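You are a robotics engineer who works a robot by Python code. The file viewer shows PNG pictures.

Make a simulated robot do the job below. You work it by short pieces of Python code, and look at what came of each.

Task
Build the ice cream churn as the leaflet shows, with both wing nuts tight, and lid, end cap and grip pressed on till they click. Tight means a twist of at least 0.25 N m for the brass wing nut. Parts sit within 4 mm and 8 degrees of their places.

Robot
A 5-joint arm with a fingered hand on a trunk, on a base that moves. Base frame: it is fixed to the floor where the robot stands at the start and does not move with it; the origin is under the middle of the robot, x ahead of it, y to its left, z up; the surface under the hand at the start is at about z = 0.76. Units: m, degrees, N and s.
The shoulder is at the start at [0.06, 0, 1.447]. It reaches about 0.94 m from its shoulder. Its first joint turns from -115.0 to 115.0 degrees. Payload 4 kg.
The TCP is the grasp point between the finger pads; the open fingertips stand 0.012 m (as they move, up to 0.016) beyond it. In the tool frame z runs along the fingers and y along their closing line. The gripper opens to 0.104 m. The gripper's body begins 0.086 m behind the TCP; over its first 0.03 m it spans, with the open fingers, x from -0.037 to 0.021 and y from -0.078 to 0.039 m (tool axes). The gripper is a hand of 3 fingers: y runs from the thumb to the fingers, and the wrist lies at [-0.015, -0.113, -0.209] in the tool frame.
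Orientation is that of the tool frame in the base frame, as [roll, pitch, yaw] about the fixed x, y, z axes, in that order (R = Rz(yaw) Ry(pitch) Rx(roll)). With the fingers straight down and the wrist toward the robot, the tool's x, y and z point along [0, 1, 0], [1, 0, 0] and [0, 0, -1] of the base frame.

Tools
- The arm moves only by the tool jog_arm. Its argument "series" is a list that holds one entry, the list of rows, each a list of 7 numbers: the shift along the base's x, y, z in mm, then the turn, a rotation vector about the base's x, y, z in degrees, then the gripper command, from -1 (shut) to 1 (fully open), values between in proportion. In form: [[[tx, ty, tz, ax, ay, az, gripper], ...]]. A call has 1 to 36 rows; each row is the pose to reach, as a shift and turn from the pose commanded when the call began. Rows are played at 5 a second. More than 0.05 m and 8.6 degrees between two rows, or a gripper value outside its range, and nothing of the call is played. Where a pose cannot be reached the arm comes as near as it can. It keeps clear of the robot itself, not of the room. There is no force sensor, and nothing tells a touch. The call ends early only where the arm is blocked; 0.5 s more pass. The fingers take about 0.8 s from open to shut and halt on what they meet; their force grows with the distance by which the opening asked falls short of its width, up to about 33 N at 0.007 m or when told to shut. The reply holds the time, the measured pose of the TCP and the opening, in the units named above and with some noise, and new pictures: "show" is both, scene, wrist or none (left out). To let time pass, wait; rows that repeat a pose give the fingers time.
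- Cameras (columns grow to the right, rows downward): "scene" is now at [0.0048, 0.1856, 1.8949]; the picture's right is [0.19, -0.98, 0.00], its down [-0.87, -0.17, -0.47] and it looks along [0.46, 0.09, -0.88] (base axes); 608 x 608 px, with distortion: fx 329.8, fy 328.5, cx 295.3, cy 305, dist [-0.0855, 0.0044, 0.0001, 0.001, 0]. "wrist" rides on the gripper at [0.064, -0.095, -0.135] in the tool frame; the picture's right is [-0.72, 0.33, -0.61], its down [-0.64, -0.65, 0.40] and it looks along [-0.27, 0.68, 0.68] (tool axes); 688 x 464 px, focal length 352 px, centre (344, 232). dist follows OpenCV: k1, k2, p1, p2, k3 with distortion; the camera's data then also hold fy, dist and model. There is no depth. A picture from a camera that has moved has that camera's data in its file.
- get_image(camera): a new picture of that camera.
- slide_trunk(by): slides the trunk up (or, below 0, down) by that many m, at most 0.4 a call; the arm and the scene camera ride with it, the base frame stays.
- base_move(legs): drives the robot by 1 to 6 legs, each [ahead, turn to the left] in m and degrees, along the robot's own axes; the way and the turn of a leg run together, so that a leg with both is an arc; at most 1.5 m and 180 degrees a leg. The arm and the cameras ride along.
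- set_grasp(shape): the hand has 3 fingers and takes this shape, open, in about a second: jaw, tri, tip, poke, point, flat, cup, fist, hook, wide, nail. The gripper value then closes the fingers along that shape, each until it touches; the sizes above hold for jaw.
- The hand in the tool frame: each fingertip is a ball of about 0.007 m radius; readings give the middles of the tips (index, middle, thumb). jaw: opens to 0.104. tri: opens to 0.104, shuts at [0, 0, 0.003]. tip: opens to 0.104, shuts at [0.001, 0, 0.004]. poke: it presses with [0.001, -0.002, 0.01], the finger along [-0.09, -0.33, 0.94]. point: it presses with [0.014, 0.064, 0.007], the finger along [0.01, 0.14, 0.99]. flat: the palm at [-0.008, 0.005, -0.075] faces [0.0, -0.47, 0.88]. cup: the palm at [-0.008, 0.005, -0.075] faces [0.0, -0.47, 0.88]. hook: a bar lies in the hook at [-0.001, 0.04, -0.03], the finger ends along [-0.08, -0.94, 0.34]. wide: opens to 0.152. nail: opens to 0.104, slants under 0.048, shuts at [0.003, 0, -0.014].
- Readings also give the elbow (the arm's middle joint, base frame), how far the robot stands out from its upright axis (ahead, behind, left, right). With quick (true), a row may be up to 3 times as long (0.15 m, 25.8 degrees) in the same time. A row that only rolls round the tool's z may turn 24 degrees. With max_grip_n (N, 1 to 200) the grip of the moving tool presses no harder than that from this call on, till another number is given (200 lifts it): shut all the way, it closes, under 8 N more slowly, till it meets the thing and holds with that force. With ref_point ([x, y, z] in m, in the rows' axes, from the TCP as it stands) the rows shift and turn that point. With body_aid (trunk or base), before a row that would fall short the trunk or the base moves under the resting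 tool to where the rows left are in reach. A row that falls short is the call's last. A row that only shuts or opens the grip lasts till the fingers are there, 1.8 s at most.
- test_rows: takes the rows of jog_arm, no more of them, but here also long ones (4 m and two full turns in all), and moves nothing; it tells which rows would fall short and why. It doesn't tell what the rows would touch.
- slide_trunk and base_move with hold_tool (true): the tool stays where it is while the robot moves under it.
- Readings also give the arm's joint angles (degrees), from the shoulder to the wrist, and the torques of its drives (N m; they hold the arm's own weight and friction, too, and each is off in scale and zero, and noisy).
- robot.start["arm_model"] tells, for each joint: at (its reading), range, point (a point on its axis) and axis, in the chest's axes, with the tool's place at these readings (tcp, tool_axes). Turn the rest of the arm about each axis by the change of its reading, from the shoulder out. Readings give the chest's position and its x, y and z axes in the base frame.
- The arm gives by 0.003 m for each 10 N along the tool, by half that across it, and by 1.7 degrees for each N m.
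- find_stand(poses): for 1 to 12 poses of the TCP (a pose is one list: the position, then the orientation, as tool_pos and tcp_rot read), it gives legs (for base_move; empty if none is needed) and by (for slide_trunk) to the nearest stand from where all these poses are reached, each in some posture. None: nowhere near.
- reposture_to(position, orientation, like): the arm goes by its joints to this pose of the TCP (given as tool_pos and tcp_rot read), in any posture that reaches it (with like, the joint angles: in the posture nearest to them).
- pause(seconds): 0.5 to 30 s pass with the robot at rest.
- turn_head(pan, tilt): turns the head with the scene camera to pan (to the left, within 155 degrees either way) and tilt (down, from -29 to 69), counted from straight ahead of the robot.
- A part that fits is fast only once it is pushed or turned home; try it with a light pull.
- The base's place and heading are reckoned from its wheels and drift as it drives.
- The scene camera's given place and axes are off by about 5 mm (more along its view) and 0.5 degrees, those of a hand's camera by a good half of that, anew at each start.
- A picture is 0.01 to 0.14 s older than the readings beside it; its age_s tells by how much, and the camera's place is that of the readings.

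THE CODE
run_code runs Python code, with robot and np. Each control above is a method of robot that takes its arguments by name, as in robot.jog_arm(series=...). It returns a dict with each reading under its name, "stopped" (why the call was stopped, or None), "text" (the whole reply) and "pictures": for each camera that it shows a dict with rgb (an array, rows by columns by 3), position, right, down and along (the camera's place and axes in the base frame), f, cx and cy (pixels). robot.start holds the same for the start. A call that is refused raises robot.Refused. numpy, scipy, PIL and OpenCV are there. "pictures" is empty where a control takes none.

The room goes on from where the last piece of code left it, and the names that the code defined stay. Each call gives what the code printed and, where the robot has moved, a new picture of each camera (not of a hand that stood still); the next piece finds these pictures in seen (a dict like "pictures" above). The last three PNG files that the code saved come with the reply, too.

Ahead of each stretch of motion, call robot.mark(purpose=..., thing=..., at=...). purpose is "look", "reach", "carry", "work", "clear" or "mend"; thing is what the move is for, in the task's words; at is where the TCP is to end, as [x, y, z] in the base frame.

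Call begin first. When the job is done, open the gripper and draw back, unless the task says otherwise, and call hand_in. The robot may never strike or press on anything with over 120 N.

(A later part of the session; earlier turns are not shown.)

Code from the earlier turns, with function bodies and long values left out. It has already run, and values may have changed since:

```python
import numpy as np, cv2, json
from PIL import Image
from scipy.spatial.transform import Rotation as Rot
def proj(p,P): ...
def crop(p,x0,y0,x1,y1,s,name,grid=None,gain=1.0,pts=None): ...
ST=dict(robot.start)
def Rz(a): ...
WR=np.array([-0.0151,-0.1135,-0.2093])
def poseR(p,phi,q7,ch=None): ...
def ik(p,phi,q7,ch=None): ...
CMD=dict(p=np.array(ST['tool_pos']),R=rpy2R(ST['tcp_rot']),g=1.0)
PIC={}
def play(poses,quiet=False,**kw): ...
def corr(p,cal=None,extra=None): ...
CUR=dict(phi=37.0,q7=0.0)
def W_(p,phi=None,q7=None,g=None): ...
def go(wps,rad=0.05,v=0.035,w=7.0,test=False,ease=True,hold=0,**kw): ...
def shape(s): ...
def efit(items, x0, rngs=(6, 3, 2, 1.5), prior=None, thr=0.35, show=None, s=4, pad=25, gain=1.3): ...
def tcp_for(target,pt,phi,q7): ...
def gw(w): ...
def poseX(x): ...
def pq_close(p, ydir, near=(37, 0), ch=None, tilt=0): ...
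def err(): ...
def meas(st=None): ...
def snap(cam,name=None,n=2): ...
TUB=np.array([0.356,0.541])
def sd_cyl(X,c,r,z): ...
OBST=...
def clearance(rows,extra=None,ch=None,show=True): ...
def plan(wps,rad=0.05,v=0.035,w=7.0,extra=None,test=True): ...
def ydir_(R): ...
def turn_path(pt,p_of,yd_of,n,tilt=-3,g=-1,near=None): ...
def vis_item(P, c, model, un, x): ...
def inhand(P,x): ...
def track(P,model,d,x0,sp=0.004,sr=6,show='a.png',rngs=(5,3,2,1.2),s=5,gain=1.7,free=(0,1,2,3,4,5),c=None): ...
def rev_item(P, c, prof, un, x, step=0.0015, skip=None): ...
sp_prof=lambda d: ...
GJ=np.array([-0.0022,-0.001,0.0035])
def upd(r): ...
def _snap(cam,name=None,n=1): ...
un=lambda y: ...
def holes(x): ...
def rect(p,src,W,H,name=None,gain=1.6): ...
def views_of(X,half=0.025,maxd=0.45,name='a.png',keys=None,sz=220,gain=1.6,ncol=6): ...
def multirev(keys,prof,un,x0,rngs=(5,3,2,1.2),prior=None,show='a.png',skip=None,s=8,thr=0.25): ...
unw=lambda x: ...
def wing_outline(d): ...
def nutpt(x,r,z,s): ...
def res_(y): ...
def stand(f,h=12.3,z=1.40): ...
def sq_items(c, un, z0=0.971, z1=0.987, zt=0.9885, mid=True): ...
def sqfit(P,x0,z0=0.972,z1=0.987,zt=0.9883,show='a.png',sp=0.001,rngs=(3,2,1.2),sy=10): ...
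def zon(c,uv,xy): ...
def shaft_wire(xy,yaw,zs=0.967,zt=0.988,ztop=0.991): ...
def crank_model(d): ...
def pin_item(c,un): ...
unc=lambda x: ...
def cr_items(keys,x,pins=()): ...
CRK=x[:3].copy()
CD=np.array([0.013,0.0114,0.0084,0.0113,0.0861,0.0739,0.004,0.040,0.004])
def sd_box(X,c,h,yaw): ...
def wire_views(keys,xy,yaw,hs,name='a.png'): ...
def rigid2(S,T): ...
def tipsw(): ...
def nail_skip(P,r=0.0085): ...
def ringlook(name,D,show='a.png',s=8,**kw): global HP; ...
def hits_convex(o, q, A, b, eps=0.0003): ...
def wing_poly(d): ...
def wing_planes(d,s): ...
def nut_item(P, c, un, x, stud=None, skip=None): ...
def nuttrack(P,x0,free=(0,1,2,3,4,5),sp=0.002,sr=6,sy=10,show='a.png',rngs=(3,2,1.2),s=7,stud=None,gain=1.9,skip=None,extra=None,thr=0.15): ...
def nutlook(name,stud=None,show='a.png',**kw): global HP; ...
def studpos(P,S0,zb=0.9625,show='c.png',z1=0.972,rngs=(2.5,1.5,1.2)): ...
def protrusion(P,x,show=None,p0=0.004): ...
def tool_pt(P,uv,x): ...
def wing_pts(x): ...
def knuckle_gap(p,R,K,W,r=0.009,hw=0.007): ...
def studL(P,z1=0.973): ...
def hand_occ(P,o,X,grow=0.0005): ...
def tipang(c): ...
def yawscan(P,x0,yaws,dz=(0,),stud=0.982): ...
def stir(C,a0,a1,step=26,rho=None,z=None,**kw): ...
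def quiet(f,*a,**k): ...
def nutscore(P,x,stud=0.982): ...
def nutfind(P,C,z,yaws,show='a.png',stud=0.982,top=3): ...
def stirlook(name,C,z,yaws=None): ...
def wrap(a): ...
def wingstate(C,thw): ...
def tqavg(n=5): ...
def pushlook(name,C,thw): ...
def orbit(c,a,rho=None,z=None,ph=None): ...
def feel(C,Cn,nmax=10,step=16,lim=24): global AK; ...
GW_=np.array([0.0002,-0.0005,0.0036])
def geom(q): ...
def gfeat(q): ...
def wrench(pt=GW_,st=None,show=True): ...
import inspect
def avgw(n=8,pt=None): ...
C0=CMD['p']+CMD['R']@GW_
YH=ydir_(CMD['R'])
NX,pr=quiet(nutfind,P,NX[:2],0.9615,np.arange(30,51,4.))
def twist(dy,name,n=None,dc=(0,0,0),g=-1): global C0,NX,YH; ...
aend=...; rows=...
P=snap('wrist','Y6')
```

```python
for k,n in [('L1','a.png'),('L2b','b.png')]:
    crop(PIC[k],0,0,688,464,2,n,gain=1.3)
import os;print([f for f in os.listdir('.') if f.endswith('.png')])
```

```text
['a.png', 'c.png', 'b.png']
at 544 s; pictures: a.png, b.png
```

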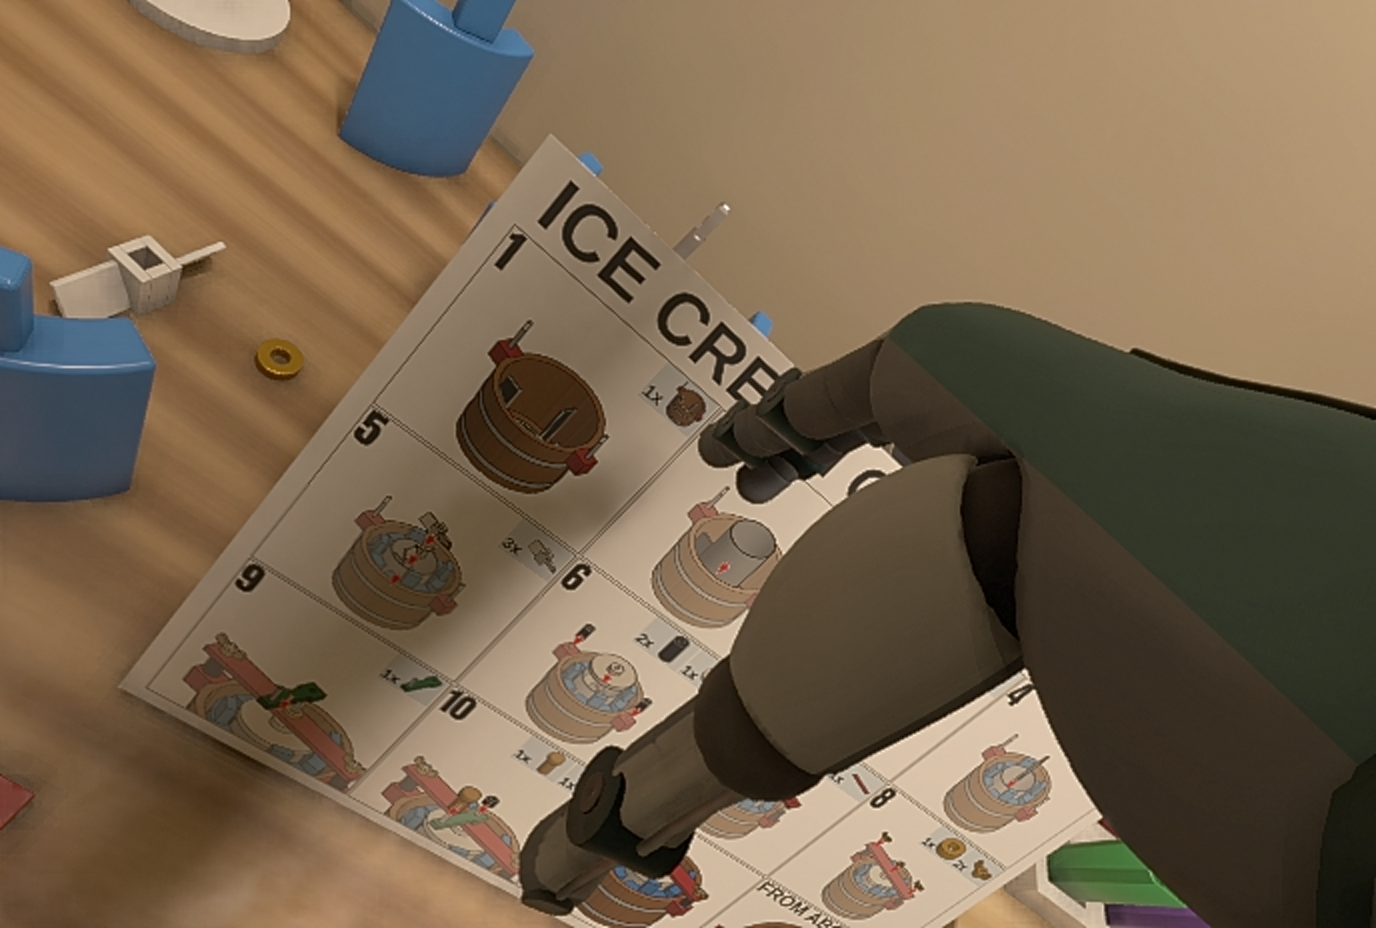

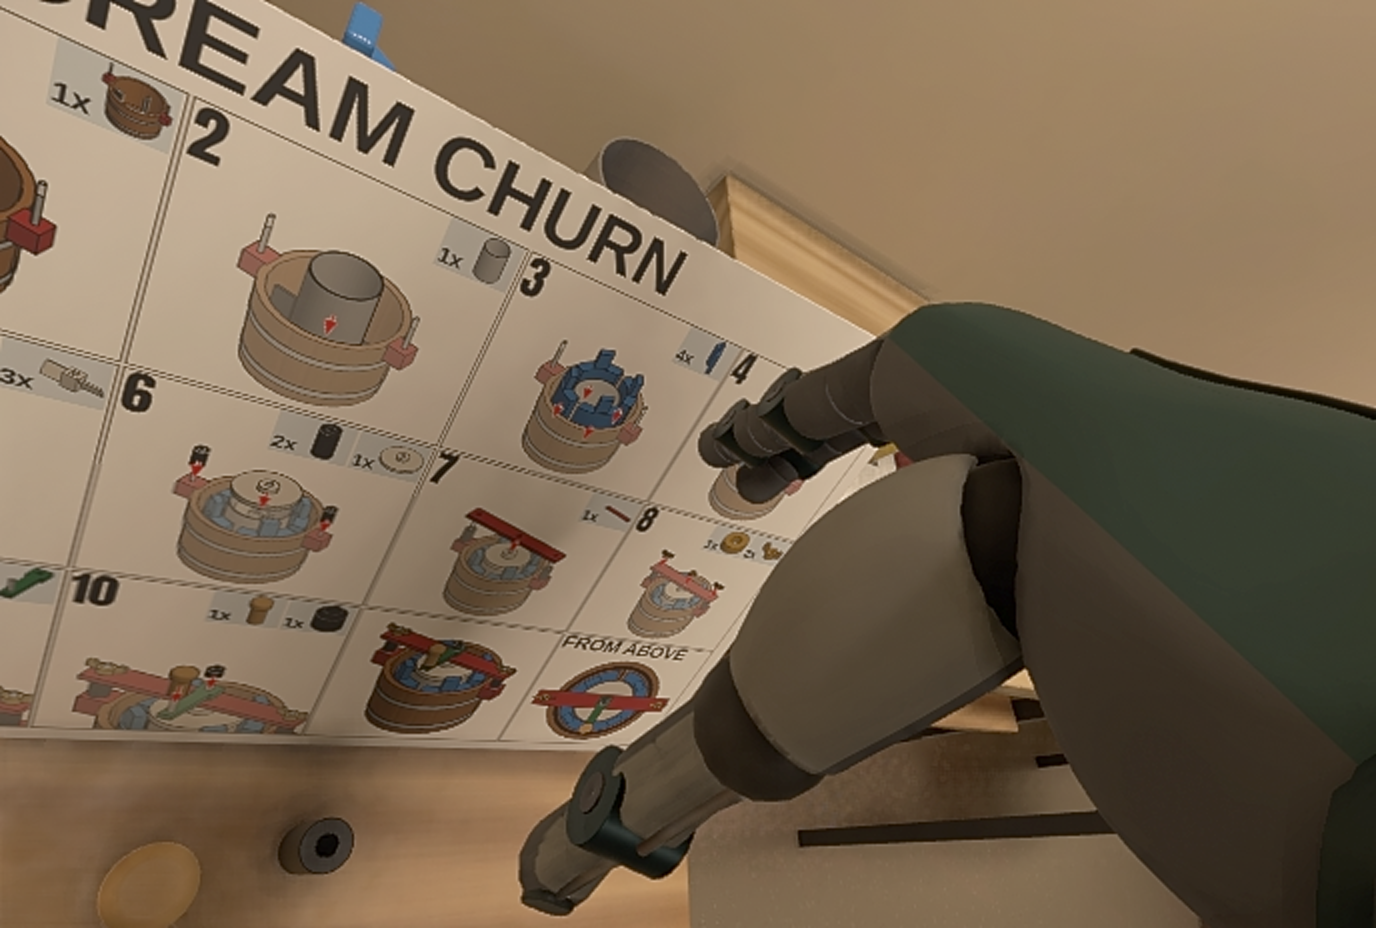

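```python
print(TUB,GJ)
u=np.array([np.cos(np.radians(CRK[2])),np.sin(np.radians(CRK[2])),0])
TJ=np.array([[0.006,0.015,0.0035],[-0.011,0.015,0.0042],[0,-0.016,0.003]])
for yd in [18.2,22,26,30,34]:
    G=np.r_[CRK[:2],0.7695]+u*0.034;a=(37,0)
    for k in range(3): a=tuple(pq_close(tcp_for(G,GJ,*a),yd,near=a,tilt=-1.5))
    p=tcp_for(G,GJ,*a);R=poseR(p,*a)[0];print(yd,np.round(a,1),np.round(ik(p,*a),1),'tip heights',np.round((TJ@R.T+p)[:,2]*1e3-760,1),'wrist',np.round(p+R@WR,3));clearance([(p,R,gw(0.04))])
```

```text
[0.356 0.541] [-0.0022 -0.001   0.0035]
18.2 [40.4 20.5] [-20.6 103.9  53.2 -17.5  20.5] tip heights [11.8  7.2 10.1] wrist [0.442 0.576 0.971]
{'left wall': (58, 0, 23), 'table': (2, 0, 8), 'tub': (-14, 0, 20), 'shaft': (2, 0, 27), 'can': (8, 0, 21), 'tabs': (-16, 0, 21), 'lid': (1, 0, 21), 'bar': (12, 0, 27), 'washer': (9, 0, 27), 'nut R': (57, 0, 27), 'crank pin': (31, 0, 8), 'nut L': (54, 0, 23)}
22 [39.6 16. ] [-20.8 103.8  52.6 -16.   16. ] tip heights [11.4  7.7 10. ] wrist [0.444 0.58  0.974]
{'left wall': (57, 0, 23), 'table': (2, 0, 8), 'tub': (-10, 0, 20), 'shaft': (6, 0, 27), 'can': (13, 0, 21), 'tabs': (-12, 0, 21), 'lid': (5, 0, 21), 'bar': (16, 0, 27), 'washer': (13, 0, 27), 'crank pin': (32, 0, 0), 'nut L': (51, 0, 23)}
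26 [39.1 11.2] [-21.1 103.7  52.  -14.8  11.2] tip heights [10.9  8.1  9.9] wrist [0.446 0.584 0.976]
{'left wall': (57, 0, 23), 'table': (2, 0, 8), 'tub': (-7, 0, 20), 'shaft': (9, 0, 27), 'can': (16, 0, 21), 'tabs': (-8, 0, 21), 'lid': (9, 0, 21), 'bar': (19, 0, 27), 'washer': (16, 0, 27), 'crank pin': (30, 0, 0), 'nut L': (48, 0, 23)}
30 [38.7  6.6] [-21.4 103.7  51.6 -14.    6.6] tip heights [10.5  8.6  9.8] wrist [0.447 0.588 0.978]
{'left wall': (58, 0, 23), 'table': (1, 0, 8), 'tub': (-4, 0, 20), 'shaft': (12, 0, 27), 'can': (19, 0, 21), 'tabs': (-5, 0, 21), 'lid': (12, 0, 21), 'bar': (21, 0, 27), 'washer': (19, 0, 27), 'crank pin': (28, 0, 0), 'nut L': (44, 0, 23)}
34 [38.5  1.9] [-21.6 103.7  51.3 -13.5   1.9] tip heights [10.1  9.   9.7] wrist [0.447 0.591 0.979]
{'left wall': (59, 0, 23), 'table': (1, 0, 8), 'tub': (-3, 0, 20), 'shaft': (13, 0, 27), 'can': (21, 0, 21), 'tabs': (-4, 0, 21), 'lid': (14, 0, 21), 'bar': (22, 0, 27), 'washer': (20, 0, 27), 'crank pin': (26, 0, 0), 'nut L': (40, 0, 23)}
at 544 s; pictures: none, as the robot has not moved
```

```python
ims=[]
P=snap('scene','S9')
for k in ['S1','S2','S3','S4','S5','S6','S7','S8','S9']:
    p=PIC[k]
    if 'tp' not in p: print(k,'no tp',p.keys());continue
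    c=corr(p);wr=p['tp']+p['tR']@WR;m=p['tp']+p['tR']@np.array([0,-0.05,-0.12]);u,v=proj(c,m)[0];print(k,np.round(p['tp'],3),int(u),int(v),np.round(p['tR'].T@(c['position']-m)/np.linalg.norm(c['position']-m),2))
    if 60<u<548 and 60<v<548:
        im=crop(p,int(u)-55,int(v)-55,int(u)+55,int(v)+55,4,None,gain=1.8,pts=proj(c,np.array([wr,m,p['tp']])));cv2.putText(im,k,(3,14),0,0.5,(255,255,0),1);ims.append(im)
while len(ims)%3: ims.append(np.zeros_like(ims[0]))
Image.fromarray(np.vstack([np.hstack(ims[i:i+3]) for i in range(0,len(ims),3)])).save('a.png')
print(robot.start['arm_model'])
```

```text
S1 no tp dict_keys(['position', 'right', 'down', 'along', 'f', 'cx', 'cy', 'fy', 'dist', 'model', 'age_s', 'rgb', 'st'])
S2 no tp dict_keys(['position', 'right', 'down', 'along', 'f', 'cx', 'cy', 'fy', 'dist', 'model', 'age_s', 'rgb', 'st'])
S3 no tp dict_keys(['position', 'right', 'down', 'along', 'f', 'cx', 'cy', 'fy', 'dist', 'model', 'age_s', 'rgb', 'st'])
S4 no tp dict_keys(['position', 'right', 'down', 'along', 'f', 'cx', 'cy', 'fy', 'dist', 'model', 'age_s', 'rgb', 'st'])
S5 no tp dict_keys(['position', 'right', 'down', 'along', 'f', 'cx', 'cy', 'fy', 'dist', 'model', 'age_s', 'rgb', 'st'])
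S6 no tp dict_keys(['position', 'right', 'down', 'along', 'f', 'cx', 'cy', 'fy', 'dist', 'model', 'age_s', 'rgb', 'st'])
S7 no tp dict_keys(['position', 'right', 'down', 'along', 'f', 'cx', 'cy', 'fy', 'dist', 'model', 'age_s', 'rgb', 'st'])
S8 no tp dict_keys(['position', 'right', 'down', 'along', 'f', 'cx', 'cy', 'fy', 'dist', 'model', 'age_s', 'rgb', 'st'])
S9 no tp dict_keys(['position', 'right', 'down', 'along', 'f', 'cx', 'cy', 'fy', 'dist', 'model', 'age_s', 'rgb', 'st'])
Traceback (most recent call last):
  File "code322", line 10, in <module>
    Image.fromarray(np.vstack([np.hstack(ims[i:i+3]) for i in range(0,len(ims),3)])).save('a.png')
                    ~~~~~~~~~^^^^^^^^^^^^^^^^^^^^^^^^^^^^^^^^^^^^^^^^^^^^^^^^^^^^^^
ValueError: need at least one array to concatenate
at 544 s; pictures: none, as the robot has not moved
```

```python
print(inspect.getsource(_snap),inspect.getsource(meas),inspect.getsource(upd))
ims=[]
for k in ['S1','S2','S3','S4','S5','S6','S7','S8','S9']:
    p=PIC[k];st=p['st'];tp=np.array(st['tool_pos']);tR=Rot.from_euler('xyz',st['tcp_rot'],degrees=True).as_matrix()
    c=corr(p);wr=tp+tR@WR;m=tp+tR@np.array([0,-0.05,-0.12]);u,v=proj(c,m)[0];print(k,np.round(tp,3),int(u),int(v),np.round(tR.T@(c['position']-m)/np.linalg.norm(c['position']-m),2))
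    if 60<u<548 and 60<v<548:
        im=crop(p,int(u)-55,int(v)-55,int(u)+55,int(v)+55,4,None,gain=1.8,pts=proj(c,np.array([wr,m,tp])));cv2.putText(im,k,(3,14),0,0.5,(255,255,0),1);ims.append(im)
while len(ims)%3: ims.append(np.zeros_like(ims[0]))
Image.fromarray(np.vstack([np.hstack(ims[i:i+3]) for i in range(0,len(ims),3)])).save('a.png')
print(robot.start['arm_model'])
```

```text
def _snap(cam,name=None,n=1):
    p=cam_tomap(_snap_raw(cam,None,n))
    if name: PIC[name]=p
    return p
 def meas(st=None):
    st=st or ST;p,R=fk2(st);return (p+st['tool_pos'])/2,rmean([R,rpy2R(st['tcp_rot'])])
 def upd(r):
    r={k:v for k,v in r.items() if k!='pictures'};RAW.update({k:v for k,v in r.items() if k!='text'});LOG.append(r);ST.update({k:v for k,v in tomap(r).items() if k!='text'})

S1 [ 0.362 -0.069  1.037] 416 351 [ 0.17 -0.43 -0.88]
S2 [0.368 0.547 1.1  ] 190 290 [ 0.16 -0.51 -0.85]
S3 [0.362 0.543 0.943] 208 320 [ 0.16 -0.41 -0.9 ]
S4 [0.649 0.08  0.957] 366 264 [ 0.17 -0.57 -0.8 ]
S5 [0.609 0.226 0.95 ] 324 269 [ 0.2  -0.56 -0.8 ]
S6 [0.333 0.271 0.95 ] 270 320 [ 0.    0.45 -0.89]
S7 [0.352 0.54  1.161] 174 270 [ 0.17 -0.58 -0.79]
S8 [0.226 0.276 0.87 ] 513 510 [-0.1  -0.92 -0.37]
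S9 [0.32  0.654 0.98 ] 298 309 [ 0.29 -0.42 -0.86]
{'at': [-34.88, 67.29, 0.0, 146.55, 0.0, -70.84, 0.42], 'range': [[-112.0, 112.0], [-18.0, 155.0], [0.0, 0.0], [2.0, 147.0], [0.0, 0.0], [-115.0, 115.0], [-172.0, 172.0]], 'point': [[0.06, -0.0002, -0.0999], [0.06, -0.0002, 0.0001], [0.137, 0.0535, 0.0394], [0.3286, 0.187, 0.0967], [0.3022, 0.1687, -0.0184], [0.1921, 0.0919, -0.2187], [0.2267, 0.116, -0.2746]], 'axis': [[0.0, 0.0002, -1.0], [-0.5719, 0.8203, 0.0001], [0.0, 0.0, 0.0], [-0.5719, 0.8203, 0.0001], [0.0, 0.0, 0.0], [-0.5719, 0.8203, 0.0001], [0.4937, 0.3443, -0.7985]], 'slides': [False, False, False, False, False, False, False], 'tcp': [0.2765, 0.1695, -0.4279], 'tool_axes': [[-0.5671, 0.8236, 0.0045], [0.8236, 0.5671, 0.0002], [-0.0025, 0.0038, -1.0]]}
at 544 s; pictures: a.png
```

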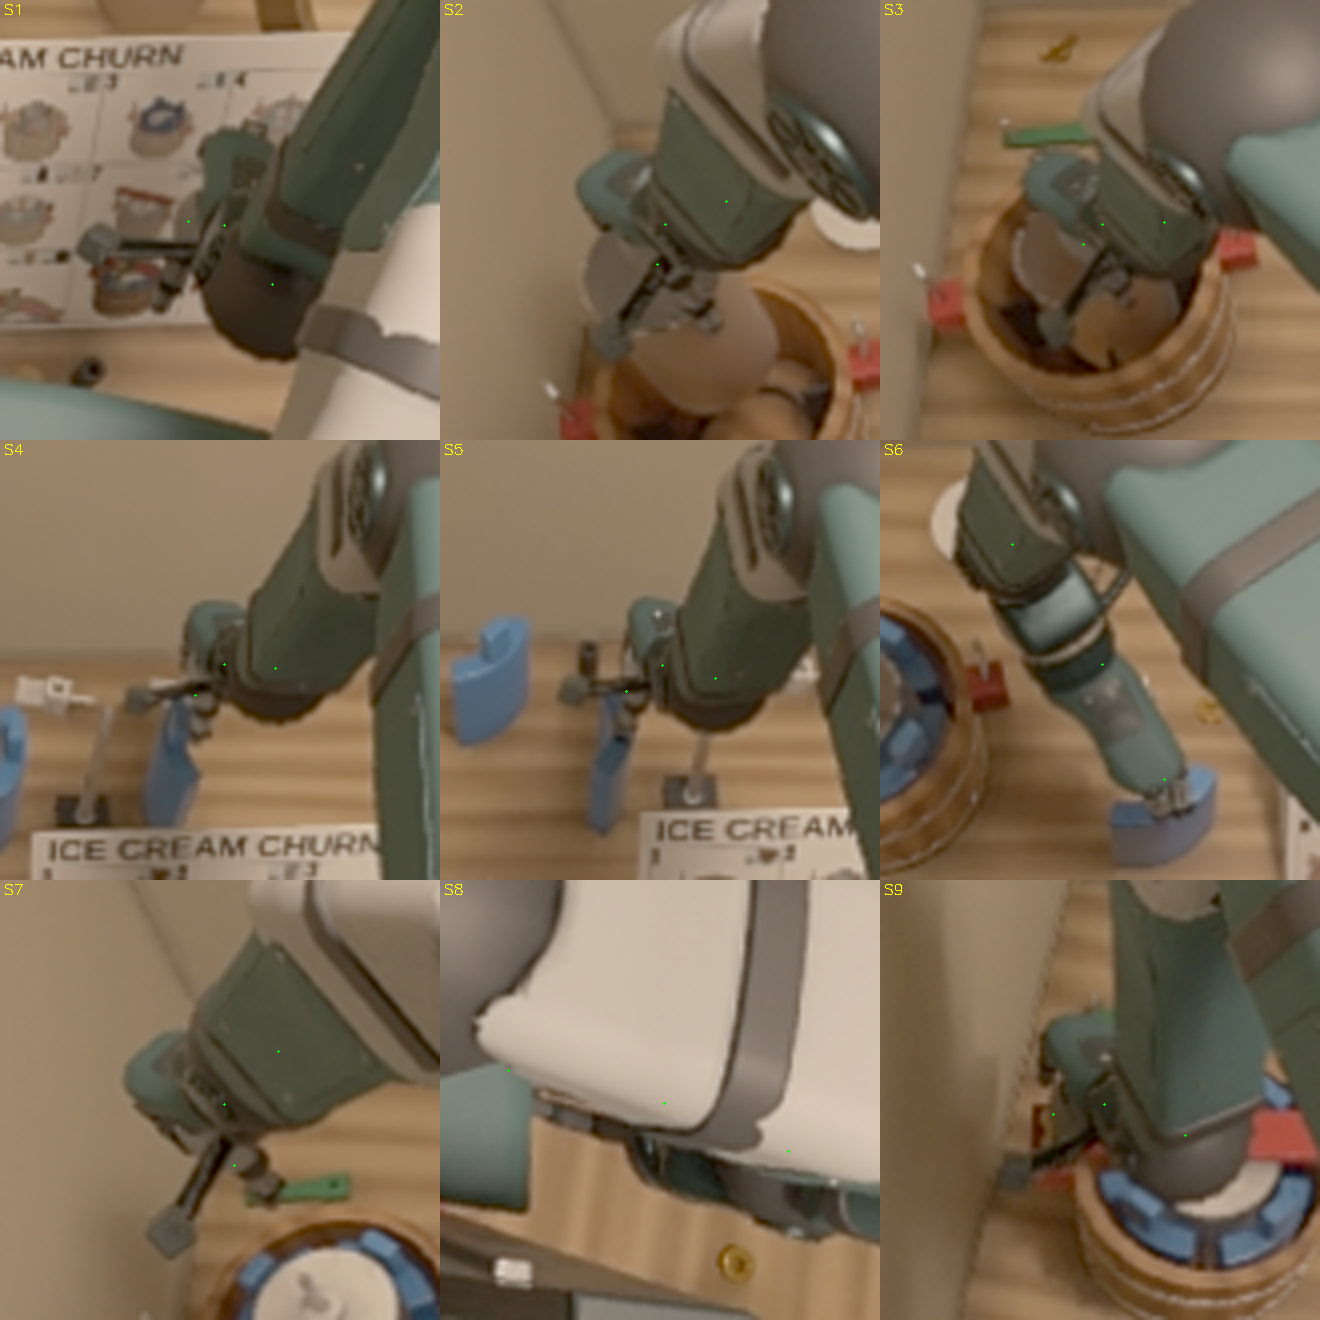

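```python
def hand_spheres(w):
    h=w/2+0.007;L=[]
    def cap(a,ra,b,rb,n=4):
        for t in np.linspace(0,1,n): L.append([*(np.array(a)+(np.array(b)-a)*t),ra+(rb-ra)*t])
    cap([0,h,0.003],0.008,[-0.003,0.022+0.6*h,-0.045],0.014);cap([-0.003,0.022+0.6*h,-0.045],0.014,[-0.005,0.02,-0.09],0.024)
    cap([0,-h,0.002],0.009,[0,-0.028-0.45*h,-0.05],0.016);cap([0,-0.028-0.45*h,-0.05],0.016,[-0.005,-0.052,-0.10],0.027)
    cap([-0.008,-0.005,-0.10],0.033,[-0.012,-0.045,-0.12],0.034,3);cap([-0.013,-0.06,-0.14],0.033,[-0.015,-0.097,-0.188],0.034,4);L.append([*WR,0.042])
    cap([0.064,-0.095,-0.135],0.02,[0.07,-0.11,-0.15],0.022,2);cap([0.064,-0.1,-0.14],0.012,[0.02,-0.075,-0.15],0.012,3)
    return np.array(L)
src=inspect.getsource(clearance).replace('np.linspace(0.058,0.075,7)','np.linspace(0.047,0.062,7)');exec(src)
TC=np.array([0.3645,0.5432]);SYAW=-67.8;SMID=np.r_[TC,0.96]
OBST['tub']=lambda X:np.hypot(np.abs(np.hypot(X[:,0]-TC[0],X[:,1]-TC[1])-0.099),np.maximum(X[:,2]-0.904,0))-0.006
OBST['tabs']=lambda X:np.hypot(np.abs(np.hypot(X[:,0]-TC[0],X[:,1]-TC[1])-0.069),np.maximum(X[:,2]-0.932,0))-0.007
OBST['lid']=lambda X:np.hypot(np.maximum(np.hypot(X[:,0]-TC[0],X[:,1]-TC[1])-0.055,0),np.maximum(X[:,2]-0.929,0));OBST.pop('can',None)
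for gx in [0.03,0.045]:
  for yd,tl in [(18.2,-1.5),(22,-1.5),(26,-1.5),(22,3),(26,3)]:
    G=np.r_[CRK[:2],0.7695]+u*gx;a=(37,0)
    for k in range(3): a=tuple(pq_close(tcp_for(G,GJ,*a),yd,near=a,tilt=tl))
    p=tcp_for(G,GJ,*a);R=poseR(p,*a)[0];print(gx,yd,tl,np.round(a,1),'tip heights',np.round((TJ@R.T+p)[:,2]*1e3-760,1),'wrist',np.round(p+R@WR,3),end=' ');clearance([(p,R,gw(0.04))])
```

```text
0.03 18.2 -1.5 [43.8 33.5] tip heights [8970.8 8963.7 8968.2] wrist [9.421 9.471 9.916] {'left wall': (-6725, 0, 25), 'back wall': (-10545, 0, 3)}
0.03 22 -1.5 [42.2 28.4] tip heights [8970.3 8964.2 8968.1] wrist [9.424 9.478 9.922] {'left wall': (-6729, 0, 25), 'back wall': (-10546, 0, 3)}
0.03 26 -1.5 [40.9 23.2] tip heights [8969.8 8964.7 8967.9] wrist [9.427 9.484 9.926] {'left wall': (-6731, 0, 25), 'back wall': (-10546, 0, 3)}
0.03 22 3 [37.3 28.4] tip heights [8968.8 8963.2 8969.2] wrist [9.437 9.49  9.933] {'left wall': (-6736, 0, 25), 'back wall': (-10549, 0, 3)}
0.03 26 3 [36.2 23.2] tip heights [8968.4 8963.7 8969.1] wrist [9.439 9.496 9.937] {'left wall': (-6738, 0, 25), 'back wall': (-10549, 0, 3)}
0.045 18.2 -1.5 [43.9 33.8] tip heights [13449.8 13442.6 13447.1] wrist [13.9   13.949 14.395] {'left wall': (-10146, 0, 25), 'back wall': (-15876, 0, 3)}
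0.045 22 -1.5 [42.3 28.7] tip heights [13449.2 13443.1 13447. ] wrist [13.903 13.956 14.4  ] {'left wall': (-10150, 0, 25), 'back wall': (-15876, 0, 3)}
0.045 26 -1.5 [41.  23.5] tip heights [13448.7 13443.6 13446.8] wrist [13.906 13.962 14.405] {'left wall': (-10152, 0, 25), 'back wall': (-15876, 0, 3)}
0.045 22 3 [37.4 28.7] tip heights [13447.7 13442.1 13448.1] wrist [13.916 13.968 14.412] {'left wall': (-10158, 0, 25), 'back wall': (-15879, 0, 3)}
0.045 26 3 [36.2 23.5] tip heights [13447.3 13442.6 13448. ] wrist [13.918 13.974 14.416] {'left wall': (-10160, 0, 25), 'back wall': (-15879, 0, 3)}
at 544 s; pictures: none, as the robot has not moved
```

```python
UC=np.array([np.cos(np.radians(CRK[2])),np.sin(np.radians(CRK[2])),0])
for gx in [0.03,0.045]:
  for yd,tl in [(18.2,-1.5),(22,-1.5),(26,-1.5),(22,3),(26,3)]:
    G=np.r_[CRK[:2],0.7695]+UC*gx;a=(37,0)
    for k in range(3): a=tuple(pq_close(tcp_for(G,GJ,*a),yd,near=a,tilt=tl))
    p=tcp_for(G,GJ,*a);R=poseR(p,*a)[0];print(gx,yd,tl,np.round(a,1),'tip heights',np.round((TJ@R.T+p)[:,2]*1e3-760,1),'wrist',np.round(p+R@WR,3),end=' ');clearance([(p,R,gw(0.04))])
views_of([0.535,0.67,0.765],half=0.08,maxd=0.5,name='a.png',sz=260,ncol=5)
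```

```text
0.03 18.2 -1.5 [40.3 20.1] tip heights [11.7  7.3 10.1] wrist [0.443 0.573 0.971] {'table': (2, 0, 8), 'tub': (-6, 0, 20), 'shaft': (14, 0, 29), 'tabs': (-7, 0, 23), 'lid': (9, 0, 23), 'bar': (22, 0, 29), 'washer': (21, 0, 29), 'crank pin': (35, 0, 8), 'nut L': (55, 0, 25)}
0.03 22 -1.5 [39.6 15.6] tip heights [11.3  7.7 10. ] wrist [0.445 0.577 0.974] {'table': (2, 0, 8), 'tub': (-2, 0, 20), 'shaft': (17, 0, 29), 'tabs': (-3, 0, 23), 'lid': (14, 0, 23), 'bar': (26, 0, 29), 'washer': (24, 0, 29), 'crank pin': (35, 0, 0), 'nut L': (52, 0, 25)}
0.03 26 -1.5 [39.  10.8] tip heights [10.9  8.2  9.9] wrist [0.447 0.581 0.976] {'table': (2, 0, 8), 'tub': (1, 0, 20), 'shaft': (20, 0, 29), 'tabs': (0, 0, 23), 'lid': (17, 0, 23), 'bar': (29, 0, 29), 'washer': (27, 0, 29), 'crank pin': (33, 0, 0), 'nut L': (48, 0, 25)}
0.03 22 3 [35.  15.5] tip heights [ 9.9  6.6 11.1] wrist [0.459 0.587 0.983] {'left wall': (55, 0, 25), 'table': (1, 0, 0), 'tub': (11, 0, 20), 'shaft': (33, 0, 29), 'tabs': (13, 0, 23), 'lid': (31, 0, 23), 'bar': (41, 0, 29), 'washer': (40, 0, 29), 'crank pin': (35, 0, 0)}
0.03 26 3 [34.5 10.8] tip heights [ 9.5  7.  11. ] wrist [0.461 0.591 0.985] {'left wall': (55, 0, 25), 'table': (1, 0, 0), 'tub': (14, 0, 20), 'shaft': (36, 0, 29), 'tabs': (17, 0, 23), 'lid': (35, 0, 23), 'bar': (44, 0, 29), 'washer': (43, 0, 29), 'crank pin': (33, 0, 0)}
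0.045 18.2 -1.5 [40.6 21.7] tip heights [11.9  7.1 10.1] wrist [0.44  0.584 0.97 ] {'left wall': (49, 0, 25), 'table': (2, 0, 8), 'tub': (-5, 0, 20), 'shaft': (13, 0, 29), 'tabs': (-8, 0, 23), 'lid': (9, 0, 23), 'bar': (21, 0, 29), 'washer': (20, 0, 29), 'crank pin': (23, 0, 8), 'nut L': (53, 0, 25)}
0.045 22 -1.5 [39.8 17.1] tip heights [11.5  7.6 10. ] wrist [0.442 0.588 0.973] {'left wall': (48, 0, 25), 'table': (2, 0, 8), 'tub': (0, 0, 20), 'shaft': (17, 0, 29), 'tabs': (-3, 0, 23), 'lid': (14, 0, 23), 'bar': (25, 0, 29), 'washer': (24, 0, 29), 'crank pin': (23, 0, 0), 'nut L': (51, 0, 25)}
0.045 26 -1.5 [39.2 12.4] tip heights [11.   8.   9.9] wrist [0.444 0.592 0.976] {'left wall': (48, 0, 25), 'table': (2, 0, 8), 'tub': (3, 0, 20), 'shaft': (21, 0, 29), 'tabs': (1, 0, 23), 'lid': (18, 0, 23), 'bar': (29, 0, 29), 'washer': (28, 0, 29), 'crank pin': (22, 0, 0), 'nut L': (47, 0, 25)}
0.045 22 3 [35.2 17.1] tip heights [10.1  6.5 11.2] wrist [0.456 0.598 0.983] {'left wall': (43, 0, 25), 'table': (1, 0, 0), 'tub': (14, 0, 20), 'shaft': (34, 0, 29), 'tabs': (14, 0, 23), 'lid': (32, 0, 23), 'bar': (40, 0, 29), 'washer': (40, 0, 29), 'crank pin': (23, 0, 0)}
0.045 26 3 [34.6 12.4] tip heights [ 9.7  6.9 11. ] wrist [0.457 0.602 0.985] {'left wall': (43, 0, 25), 'table': (1, 0, 0), 'tub': (17, 0, 20), 'shaft': (37, 0, 29), 'tabs': (18, 0, 23), 'lid': (36, 0, 23), 'bar': (43, 0, 29), 'washer': (43, 0, 29), 'crank pin': (22, 0, 0), 'nut L': (60, 0, 25)}
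['C5', 'C6', 'E5', 'E6', 'E7', 'G4', 'G5', 'G6', 'G9', 'G10', 'H10', 'H11', 'H11b', 'I4', 'I5', 'I6', 'J2', 'J4', 'J5', 'K4', 'K5', 'N1', 'N2', 'N3', 'N4', 'Q9', 'Q10', 'Q11', 'Q12', 'Q13', 'R2', 'R3', 'R4', 'R5', 'T10', 'T11', 'T12', 'T13', 'T14', 'U4', 'U5', 'U6', 'U7', 'U8', 'U9', 'U10', 'V3', 'V4', 'V5', 'V6', 'V7', 'V8', 'V9', 'W8', 'X1', 'X2', 'X3', 'X4', 'X5', 'X6', 'X8', 'X9', 'X10', 'X11', 'Y2']
at 544 s; pictures: none, as the robot has not moved
```

```python
TJ=np.array([[0.006,0.0185,0.0035],[-0.011,0.0185,0.0042],[0,-0.0195,0.003]])
for gx in [-0.001,0.034]:
  for yd,tl in [(24,0),(28,-1.5),(28,0),(28,1.5),(32,0),(32,1.5)]:
    G=np.r_[CRK[:2],0.7695]+UC*gx;a=(37,0)
    for k in range(3): a=tuple(pq_close(tcp_for(G,GJ,*a),yd,near=a,tilt=tl))
    p=tcp_for(G,GJ,*a);R=poseR(p,*a)[0];print(gx,yd,tl,np.round(a,1),'tip heights',np.round((TJ@R.T+p)[:,2]*1e3-760,1),end=' ');b=clearance([(p,R,gw(0.04))],show=False);print({k:(round(b[k][0]*1e3),int(b[k][2])) for k in ['tub','tabs','lid']})
views_of([0.535,0.67,0.765],half=0.06,maxd=0.6,name='a.png',sz=330,ncol=4,keys=['C5','C6','E5','E7','G5','N2','Q10','Q13','T12','U6','V5','Y2'])
# fingertip readings from my earlier jaw holds
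for k in PIC:
    st=PIC[k].get('st',{})
    if st.get('shape')=='jaw' and st.get('width',1)<0.05 and k[0] in 'TQR': print(k,st['width'],st['fingertips'],np.round(PIC[k].get('tp',[0,0,0]),4))
```

```text
-0.001 24 0 [37.4  9.9] tip heights [10.4  7.9 10.2] {'tub': (2, 20), 'tabs': (5, 23), 'lid': (22, 23)}
-0.001 28 -1.5 [38.6  5.2] tip heights [10.5  8.8  9.6] {'tub': (-5, 25), 'tabs': (2, 23), 'lid': (19, 23)}
-0.001 28 0 [37.1  5.2] tip heights [10.   8.3 10.1] {'tub': (-1, 25), 'tabs': (7, 23), 'lid': (24, 23)}
-0.001 28 1.5 [35.6  5.2] tip heights [ 9.4  7.8 10.6] {'tub': (3, 25), 'tabs': (12, 23), 'lid': (30, 23)}
-0.001 32 0 [37.   0.6] tip heights [ 9.6  8.7 10. ] {'tub': (-6, 25), 'tabs': (8, 23), 'lid': (25, 23)}
-0.001 32 1.5 [35.5  0.6] tip heights [ 9.   8.2 10.5] {'tub': (-2, 25), 'tabs': (13, 23), 'lid': (31, 23)}
0.034 24 0 [37.8 13.6] tip heights [10.7  7.5 10.3] {'tub': (4, 20), 'tabs': (4, 23), 'lid': (22, 23)}
0.034 28 -1.5 [38.8  8.9] tip heights [10.8  8.5  9.7] {'tub': (3, 20), 'tabs': (2, 23), 'lid': (19, 23)}
0.034 28 0 [37.3  8.9] tip heights [10.3  8.  10.2] {'tub': (7, 20), 'tabs': (7, 23), 'lid': (25, 23)}
0.034 28 1.5 [35.8  8.9] tip heights [ 9.7  7.5 10.7] {'tub': (12, 20), 'tabs': (13, 23), 'lid': (31, 23)}
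0.034 32 0 [37.1  4.2] tip heights [ 9.9  8.4 10.1] {'tub': (9, 20), 'tabs': (9, 23), 'lid': (27, 23)}
0.034 32 1.5 [35.6  4.2] tip heights [ 9.3  7.9 10.6] {'tub': (14, 20), 'tabs': (15, 23), 'lid': (33, 23)}
['C5', 'C6', 'E5', 'E7', 'G5', 'N2', 'Q10', 'Q13', 'T12', 'U6', 'V5', 'Y2']
Q5 0.0333 [[0.0062, 0.0238, 0.0042], [-0.0106, 0.0238, 0.0039], [-0.0001, -0.0235, 0.0032]] [0.2235 0.2806 0.7727]
Q6 0.0323 [[0.0062, 0.0238, 0.0042], [-0.0106, 0.0238, 0.0039], [-0.0001, -0.0235, 0.0032]] [0.2239 0.28   0.787 ]
Q7 0.0322 [[0.0062, 0.0238, 0.0042], [-0.0106, 0.0238, 0.0039], [-0.0001, -0.0235, 0.0032]] [0.3963 0.433  1.0342]
Q8 0.0325 [[0.0059, 0.024, 0.0032], [-0.01, 0.0239, 0.0045], [-0.0001, -0.0235, 0.0032]] [0.3555 0.5414 1.0335]
Q9 0.0325 [[0.0059, 0.024, 0.0032], [-0.01, 0.0239, 0.0045], [-0.0001, -0.0235, 0.0032]] [0.3559 0.5456 1.0082]
Q10 0.0325 [[0.0059, 0.024, 0.0032], [-0.01, 0.0239, 0.0045], [-0.0001, -0.0235, 0.0032]] [0.3555 0.5444 0.9973]
Q11 0.0319 [[0.0058, 0.0239, 0.0043], [-0.01, 0.0239, 0.0045], [-0.0001, -0.0235, 0.0032]] [0.356  0.5451 0.9844]
Q12 0.0319 [[0.0058, 0.0239, 0.0043], [-0.01, 0.0239, 0.0045], [-0.0001, -0.0235, 0.0032]] [0.3559 0.5449 0.9758]
Q13 0.0319 [[0.0058, 0.0239, 0.0043], [-0.01, 0.0239, 0.0045], [-0.0019, -0.0241, 0.003]] [0.3564 0.5435 0.9648]
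at 544 s; pictures: a.png
```

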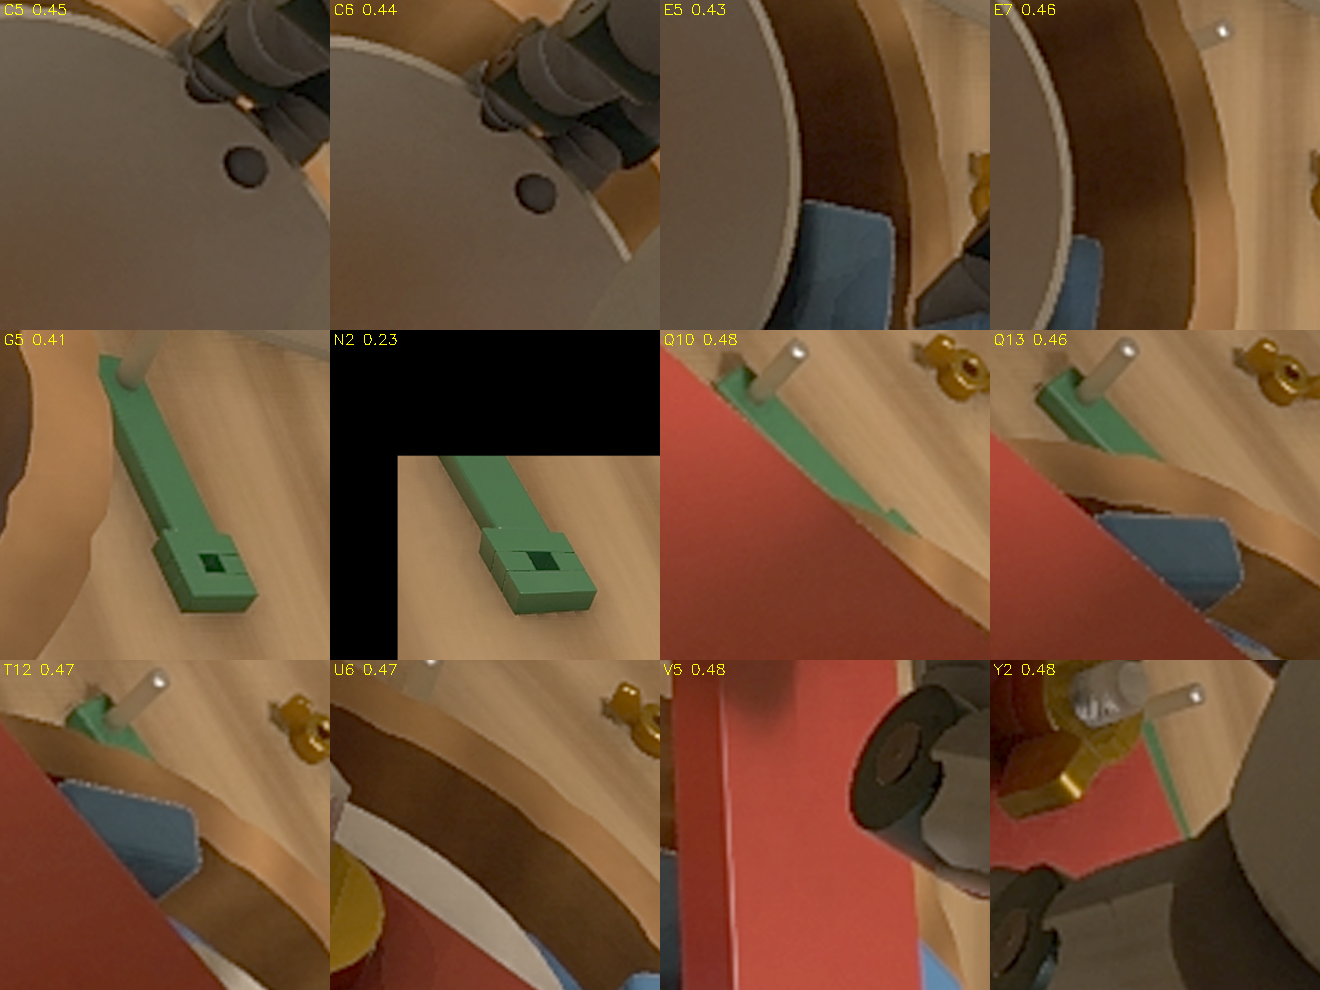

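```python
G=np.r_[CRK[:2],0.7695]+UC*0.032;aC=(37,0)
for k in range(3): aC=tuple(pq_close(tcp_for(G,GJ,*aC),28.5,near=aC,tilt=0.7))
pC=tcp_for(G,GJ,*aC);hov=pC+[0.004,0.003,0.06]
wps=[W_(CMD['p']+[0,0,0.045]),W_(np.r_[hov[:2]+[-0.035,0],1.01],*aC),W_(hov+[0,0,0.07],*aC),W_(hov,*aC)]
rows=plan(wps,rad=0.05);clearance([(hov,poseR(hov,*aC)[0],1)])
b=clearance(rows[3:],show=False)
if min(v[0] for v in b.values())>0.012:
    robot.mark(purpose='reach',thing='crank',at=[float(v) for v in pC])
    go(wps,rad=0.05);shape('jaw')
    P=snap('wrist','Z1');x=track(P,crank_model,CD,[CRK[0],CRK[1],0.760,CRK[2],0,0],free=(0,1,2,3));print(x)
```

```text
{'left wall': (51, 5, 25), 'tub': (41, 12, 15), 'tabs': (55, 12, 20), 'bar': (20, 0, 8), 'crank pin': (43, 12, 0), 'nut L': (2, 0, 8)}
13 rows; every row is in reach
{'left wall': (54, 0, 25), 'tub': (39, 0, 14), 'tabs': (55, 0, 20), 'nut L': (56, 0, 25)}
t 547.3 tcp [0.5371 0.6744 0.8329] err mm [-2.4  0.2 -0.2] rot [ 0.   0.1 -0. ] w 0.0499 q [-21.3  92.   64.5 -12.9   8.4] phi 36.4 tq [  0.25 -20.72  -2.75  -0.77  -0.02] ch [-0.02219, 0.2827, 1.4009] stop None
jaw 0.0941 [[0.0055, 0.0544, 0.0039], [-0.011, 0.0522, 0.0039], [0.0003, -0.0593, 0.0027]]
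fit [  0.5473   0.6375   0.7581 108.5684] sd [0.0002 0.0001 0.0003 0.0892] med px 0.20 n 196
fit [  0.5473   0.6375   0.7582 108.5688] sd [0.0002 0.0001 0.0003 0.089 ] med px 0.20 n 196
[  0.5473   0.6375   0.7582 108.5688   0.       0.    ]
at 549 s; pictures: scene, wrist, a.png
```

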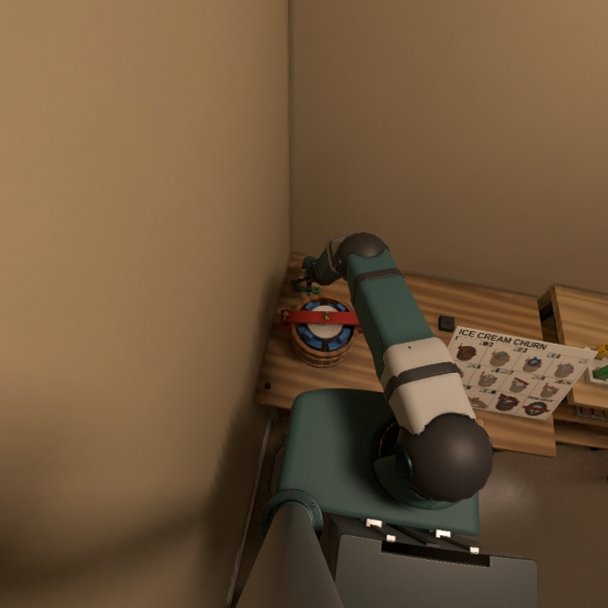

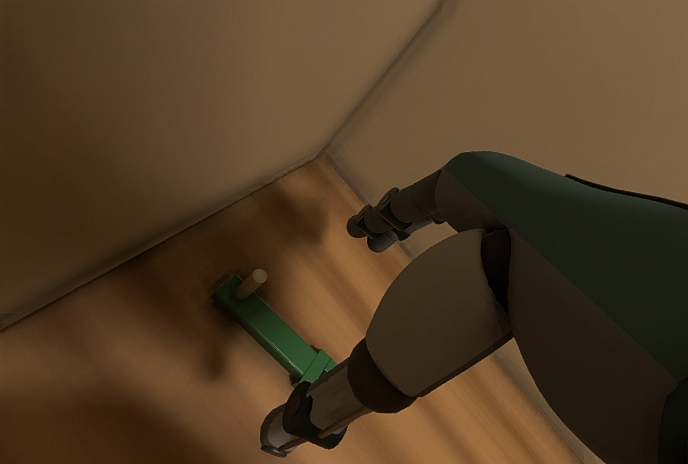

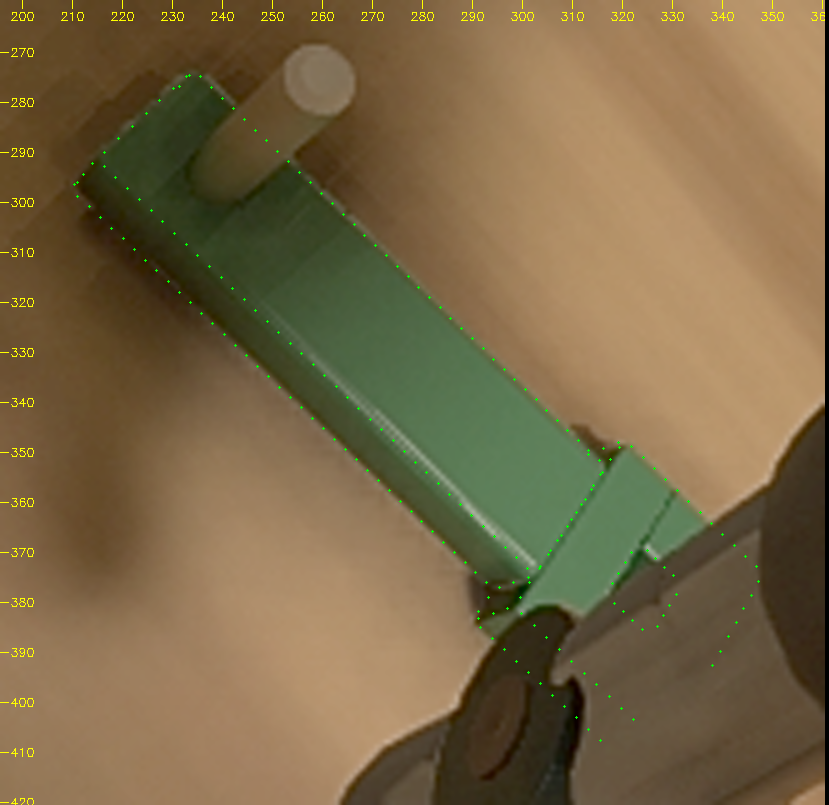

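```python
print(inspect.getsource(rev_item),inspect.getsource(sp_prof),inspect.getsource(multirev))
def pintop_item(c,un):
    def m(x):
        pos,R,d=un(x);t=np.linspace(0,2*np.pi,20,endpoint=False);e=np.c_[np.cos(t),np.sin(t),0*t]
        return pos+(np.array([d[5],0,d[7]])+e*d[6])@R.T,np.c_[-np.sin(t),np.cos(t),0*t]@R.T
    return (c,m)
keys=['Z1','N2','G5']
# x: 8 sizes, then x,y,yaw for each picture
x0=np.r_[CD[:8],np.tile([0.5463,0.6375,108.4],3)]
def un_(i): return lambda x:(np.array([x[8+3*i],x[9+3*i],0.760]),Rz(x[10+3*i]),np.r_[x[:8],0.004])
x=x0.copy();x[11:13]=x[14:16]=CRK[:2]
for it in range(2):
    items=[]
    for i,k in enumerate(keys):
        c=corr(PIC[k]);items.append(vis_item(PIC[k],c,crank_model,un_(i),x))
        if i==0: items+=[pin_item(c,un_(i)),pintop_item(c,un_(i))]
    x=efit(items,x,rngs=(3,2,1.2),prior=lambda x:(x-x0)/np.r_[[0.002]*8,np.tile([0.003,0.003,1],3)]*0.5,show='a.png',s=5,pad=10,gain=1.8,thr=0.2)
CDn=np.r_[x[:8],0.004]
```

```text
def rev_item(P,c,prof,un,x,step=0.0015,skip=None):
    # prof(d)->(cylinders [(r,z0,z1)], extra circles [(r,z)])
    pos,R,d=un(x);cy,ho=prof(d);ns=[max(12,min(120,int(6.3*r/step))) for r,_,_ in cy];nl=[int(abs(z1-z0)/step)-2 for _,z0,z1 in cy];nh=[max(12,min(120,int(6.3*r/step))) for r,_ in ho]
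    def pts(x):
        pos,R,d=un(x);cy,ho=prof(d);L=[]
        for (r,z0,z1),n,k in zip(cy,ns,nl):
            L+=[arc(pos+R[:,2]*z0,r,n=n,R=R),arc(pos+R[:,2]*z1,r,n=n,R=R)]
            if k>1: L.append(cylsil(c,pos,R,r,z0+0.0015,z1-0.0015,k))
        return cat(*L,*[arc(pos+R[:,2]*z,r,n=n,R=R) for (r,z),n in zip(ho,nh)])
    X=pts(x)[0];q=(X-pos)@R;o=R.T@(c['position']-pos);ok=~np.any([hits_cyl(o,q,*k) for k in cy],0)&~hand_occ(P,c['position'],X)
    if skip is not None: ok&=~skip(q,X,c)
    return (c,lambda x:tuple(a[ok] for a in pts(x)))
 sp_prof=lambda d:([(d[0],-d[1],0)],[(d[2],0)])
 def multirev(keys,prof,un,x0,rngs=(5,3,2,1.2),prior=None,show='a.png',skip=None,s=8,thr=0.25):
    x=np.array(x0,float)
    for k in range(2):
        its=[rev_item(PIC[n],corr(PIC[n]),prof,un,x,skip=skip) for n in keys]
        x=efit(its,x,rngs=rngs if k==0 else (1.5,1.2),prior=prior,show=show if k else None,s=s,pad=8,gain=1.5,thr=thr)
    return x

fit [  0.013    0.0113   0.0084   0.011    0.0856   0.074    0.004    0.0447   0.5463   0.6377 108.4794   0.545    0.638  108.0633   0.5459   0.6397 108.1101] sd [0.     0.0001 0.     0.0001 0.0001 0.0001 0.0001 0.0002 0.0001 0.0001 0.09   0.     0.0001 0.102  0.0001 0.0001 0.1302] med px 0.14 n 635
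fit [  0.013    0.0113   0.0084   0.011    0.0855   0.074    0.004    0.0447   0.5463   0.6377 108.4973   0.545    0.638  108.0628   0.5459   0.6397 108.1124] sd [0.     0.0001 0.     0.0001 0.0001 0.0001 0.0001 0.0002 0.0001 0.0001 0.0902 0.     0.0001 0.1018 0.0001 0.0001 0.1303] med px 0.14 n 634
at 549 s; pictures: none, as the robot has not moved
```

View a.png

```text
The path a.png is not an absolute path, it should start with `/`. Maybe you meant /a.png?
```

```python
im=Image.open('a.png');print(im.size,os.getcwd());im.resize((im.size[0]*2//3,im.size[1]*2//3)).save('b.png')
```

```text
(2032, 795) /workdir/runs/start0
at 549 s; pictures: b.png
```

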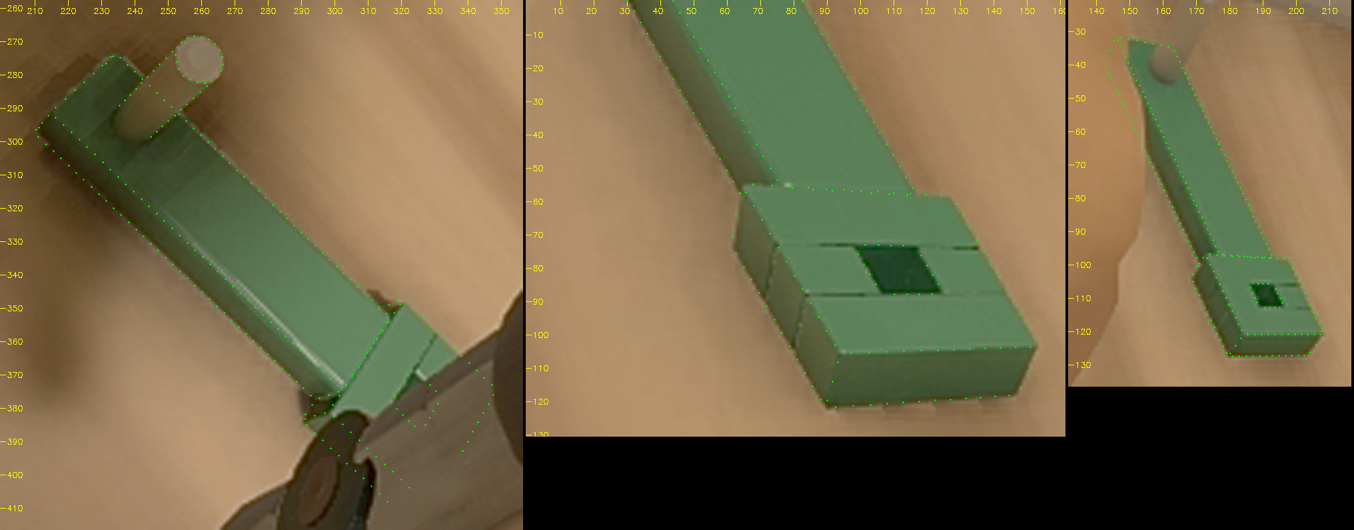

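```python
CD=CDn.copy();CRK=np.array([0.5463,0.6377,108.5]);UC=np.array([np.cos(np.radians(CRK[2])),np.sin(np.radians(CRK[2])),0])
OBST['crank pin']=lambda X:sd_cyl(X,CRK[:2]+0.074*UC[:2],0.005,0.806)
def cranktrack(P,x0,free=(0,1,2,3,4,5),sp=0.003,sr=6,show='a.png',rngs=(5,3,2,1.2),s=5):
    c=corr(P);x0=np.array(x0,float);free=list(free);sd=np.array([sp,sp,sp,sr,np.radians(sr),np.radians(sr)])[free]
    def full(y): x=x0.copy();x[free]=y;return x
    un=lambda y:(*poseX(full(y)),CD);y=x0[free]
    for k in range(2): y=efit([vis_item(P,c,crank_model,un,y),pin_item(c,un),pintop_item(c,un)],y,rngs=rngs if k==0 else (1.5,1.2),prior=lambda y:(y-x0[free])/sd*0.5,show=show if k else None,s=s,pad=14,gain=1.9,thr=0.2)
    return full(y)
G=np.r_[CRK[:2],0.7695]+UC*0.032
for k in range(3): aC=tuple(pq_close(tcp_for(G,GJ,*aC),28.5,near=aC,tilt=0.7))
pC=tcp_for(G,GJ,*aC);pc=pC+[0.0012,0,0]
wps=[W_(pc+[0.001,0.001,0.03],*aC,gw(0.045)),W_(pc+[0,0,0.009],*aC,gw(0.038))]
plan(wps,rad=0.015,v=0.02)
go(wps,rad=0.015,v=0.02);wrench(GJ)
P=snap('wrist','Z2');XC=cranktrack(P,[CRK[0],CRK[1],0.760,CRK[2],0,0],free=(0,1,2,3))
def tips_in(x):
    pos,R=poseX(x);p_,R_=meas();return np.round(((np.array(ST['fingertips'])@R_.T+p_-pos)@R)*1e3,1)
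print(XC,tips_in(XC))
```

```text
{'left wall': (55, 0, 25), 'table': (11, 3, 0), 'tub': (15, 3, 20), 'shaft': (35, 3, 29), 'tabs': (18, 3, 23), 'lid': (35, 3, 23), 'bar': (45, 3, 23), 'washer': (44, 3, 29), 'crank pin': (32, 3, 0), 'nut L': (53, 3, 25)}
4 rows; every row is in reach
t 552.4 tcp [0.5364 0.671  0.7835] err mm [-1.   0.8  1.4] rot [-0.   0.1 -0. ] w 0.0414 q [-21.1 101.5  53.2 -11.2   8.2] phi 36.5 tq [  0.62 -20.6   -3.09  -0.79  -0.01] ch [-0.02209, 0.2828, 1.4009] stop None
force on thing (chest axes) [ 0.1 -0.5 -0.1] clockwise twist 0.01 +- 0.05 dtq [ 0.32  0.05  0.28 -0.02 -0.01]
fit [  0.5465   0.6382   0.7596 108.4295] sd [0.0002 0.0001 0.0003 0.1169] med px 0.28 n 184
fit [  0.5466   0.6382   0.7596 108.4627] sd [0.0002 0.0001 0.0003 0.1172] med px 0.28 n 185
[  0.5466   0.6382   0.7596 108.4627   0.       0.    ] [[ 45.5 -26.5  20.6]
 [ 29.  -29.8  18.7]
 [ 29.2  28.3  21.5]]
at 552 s; pictures: scene, wrist, a.png
```

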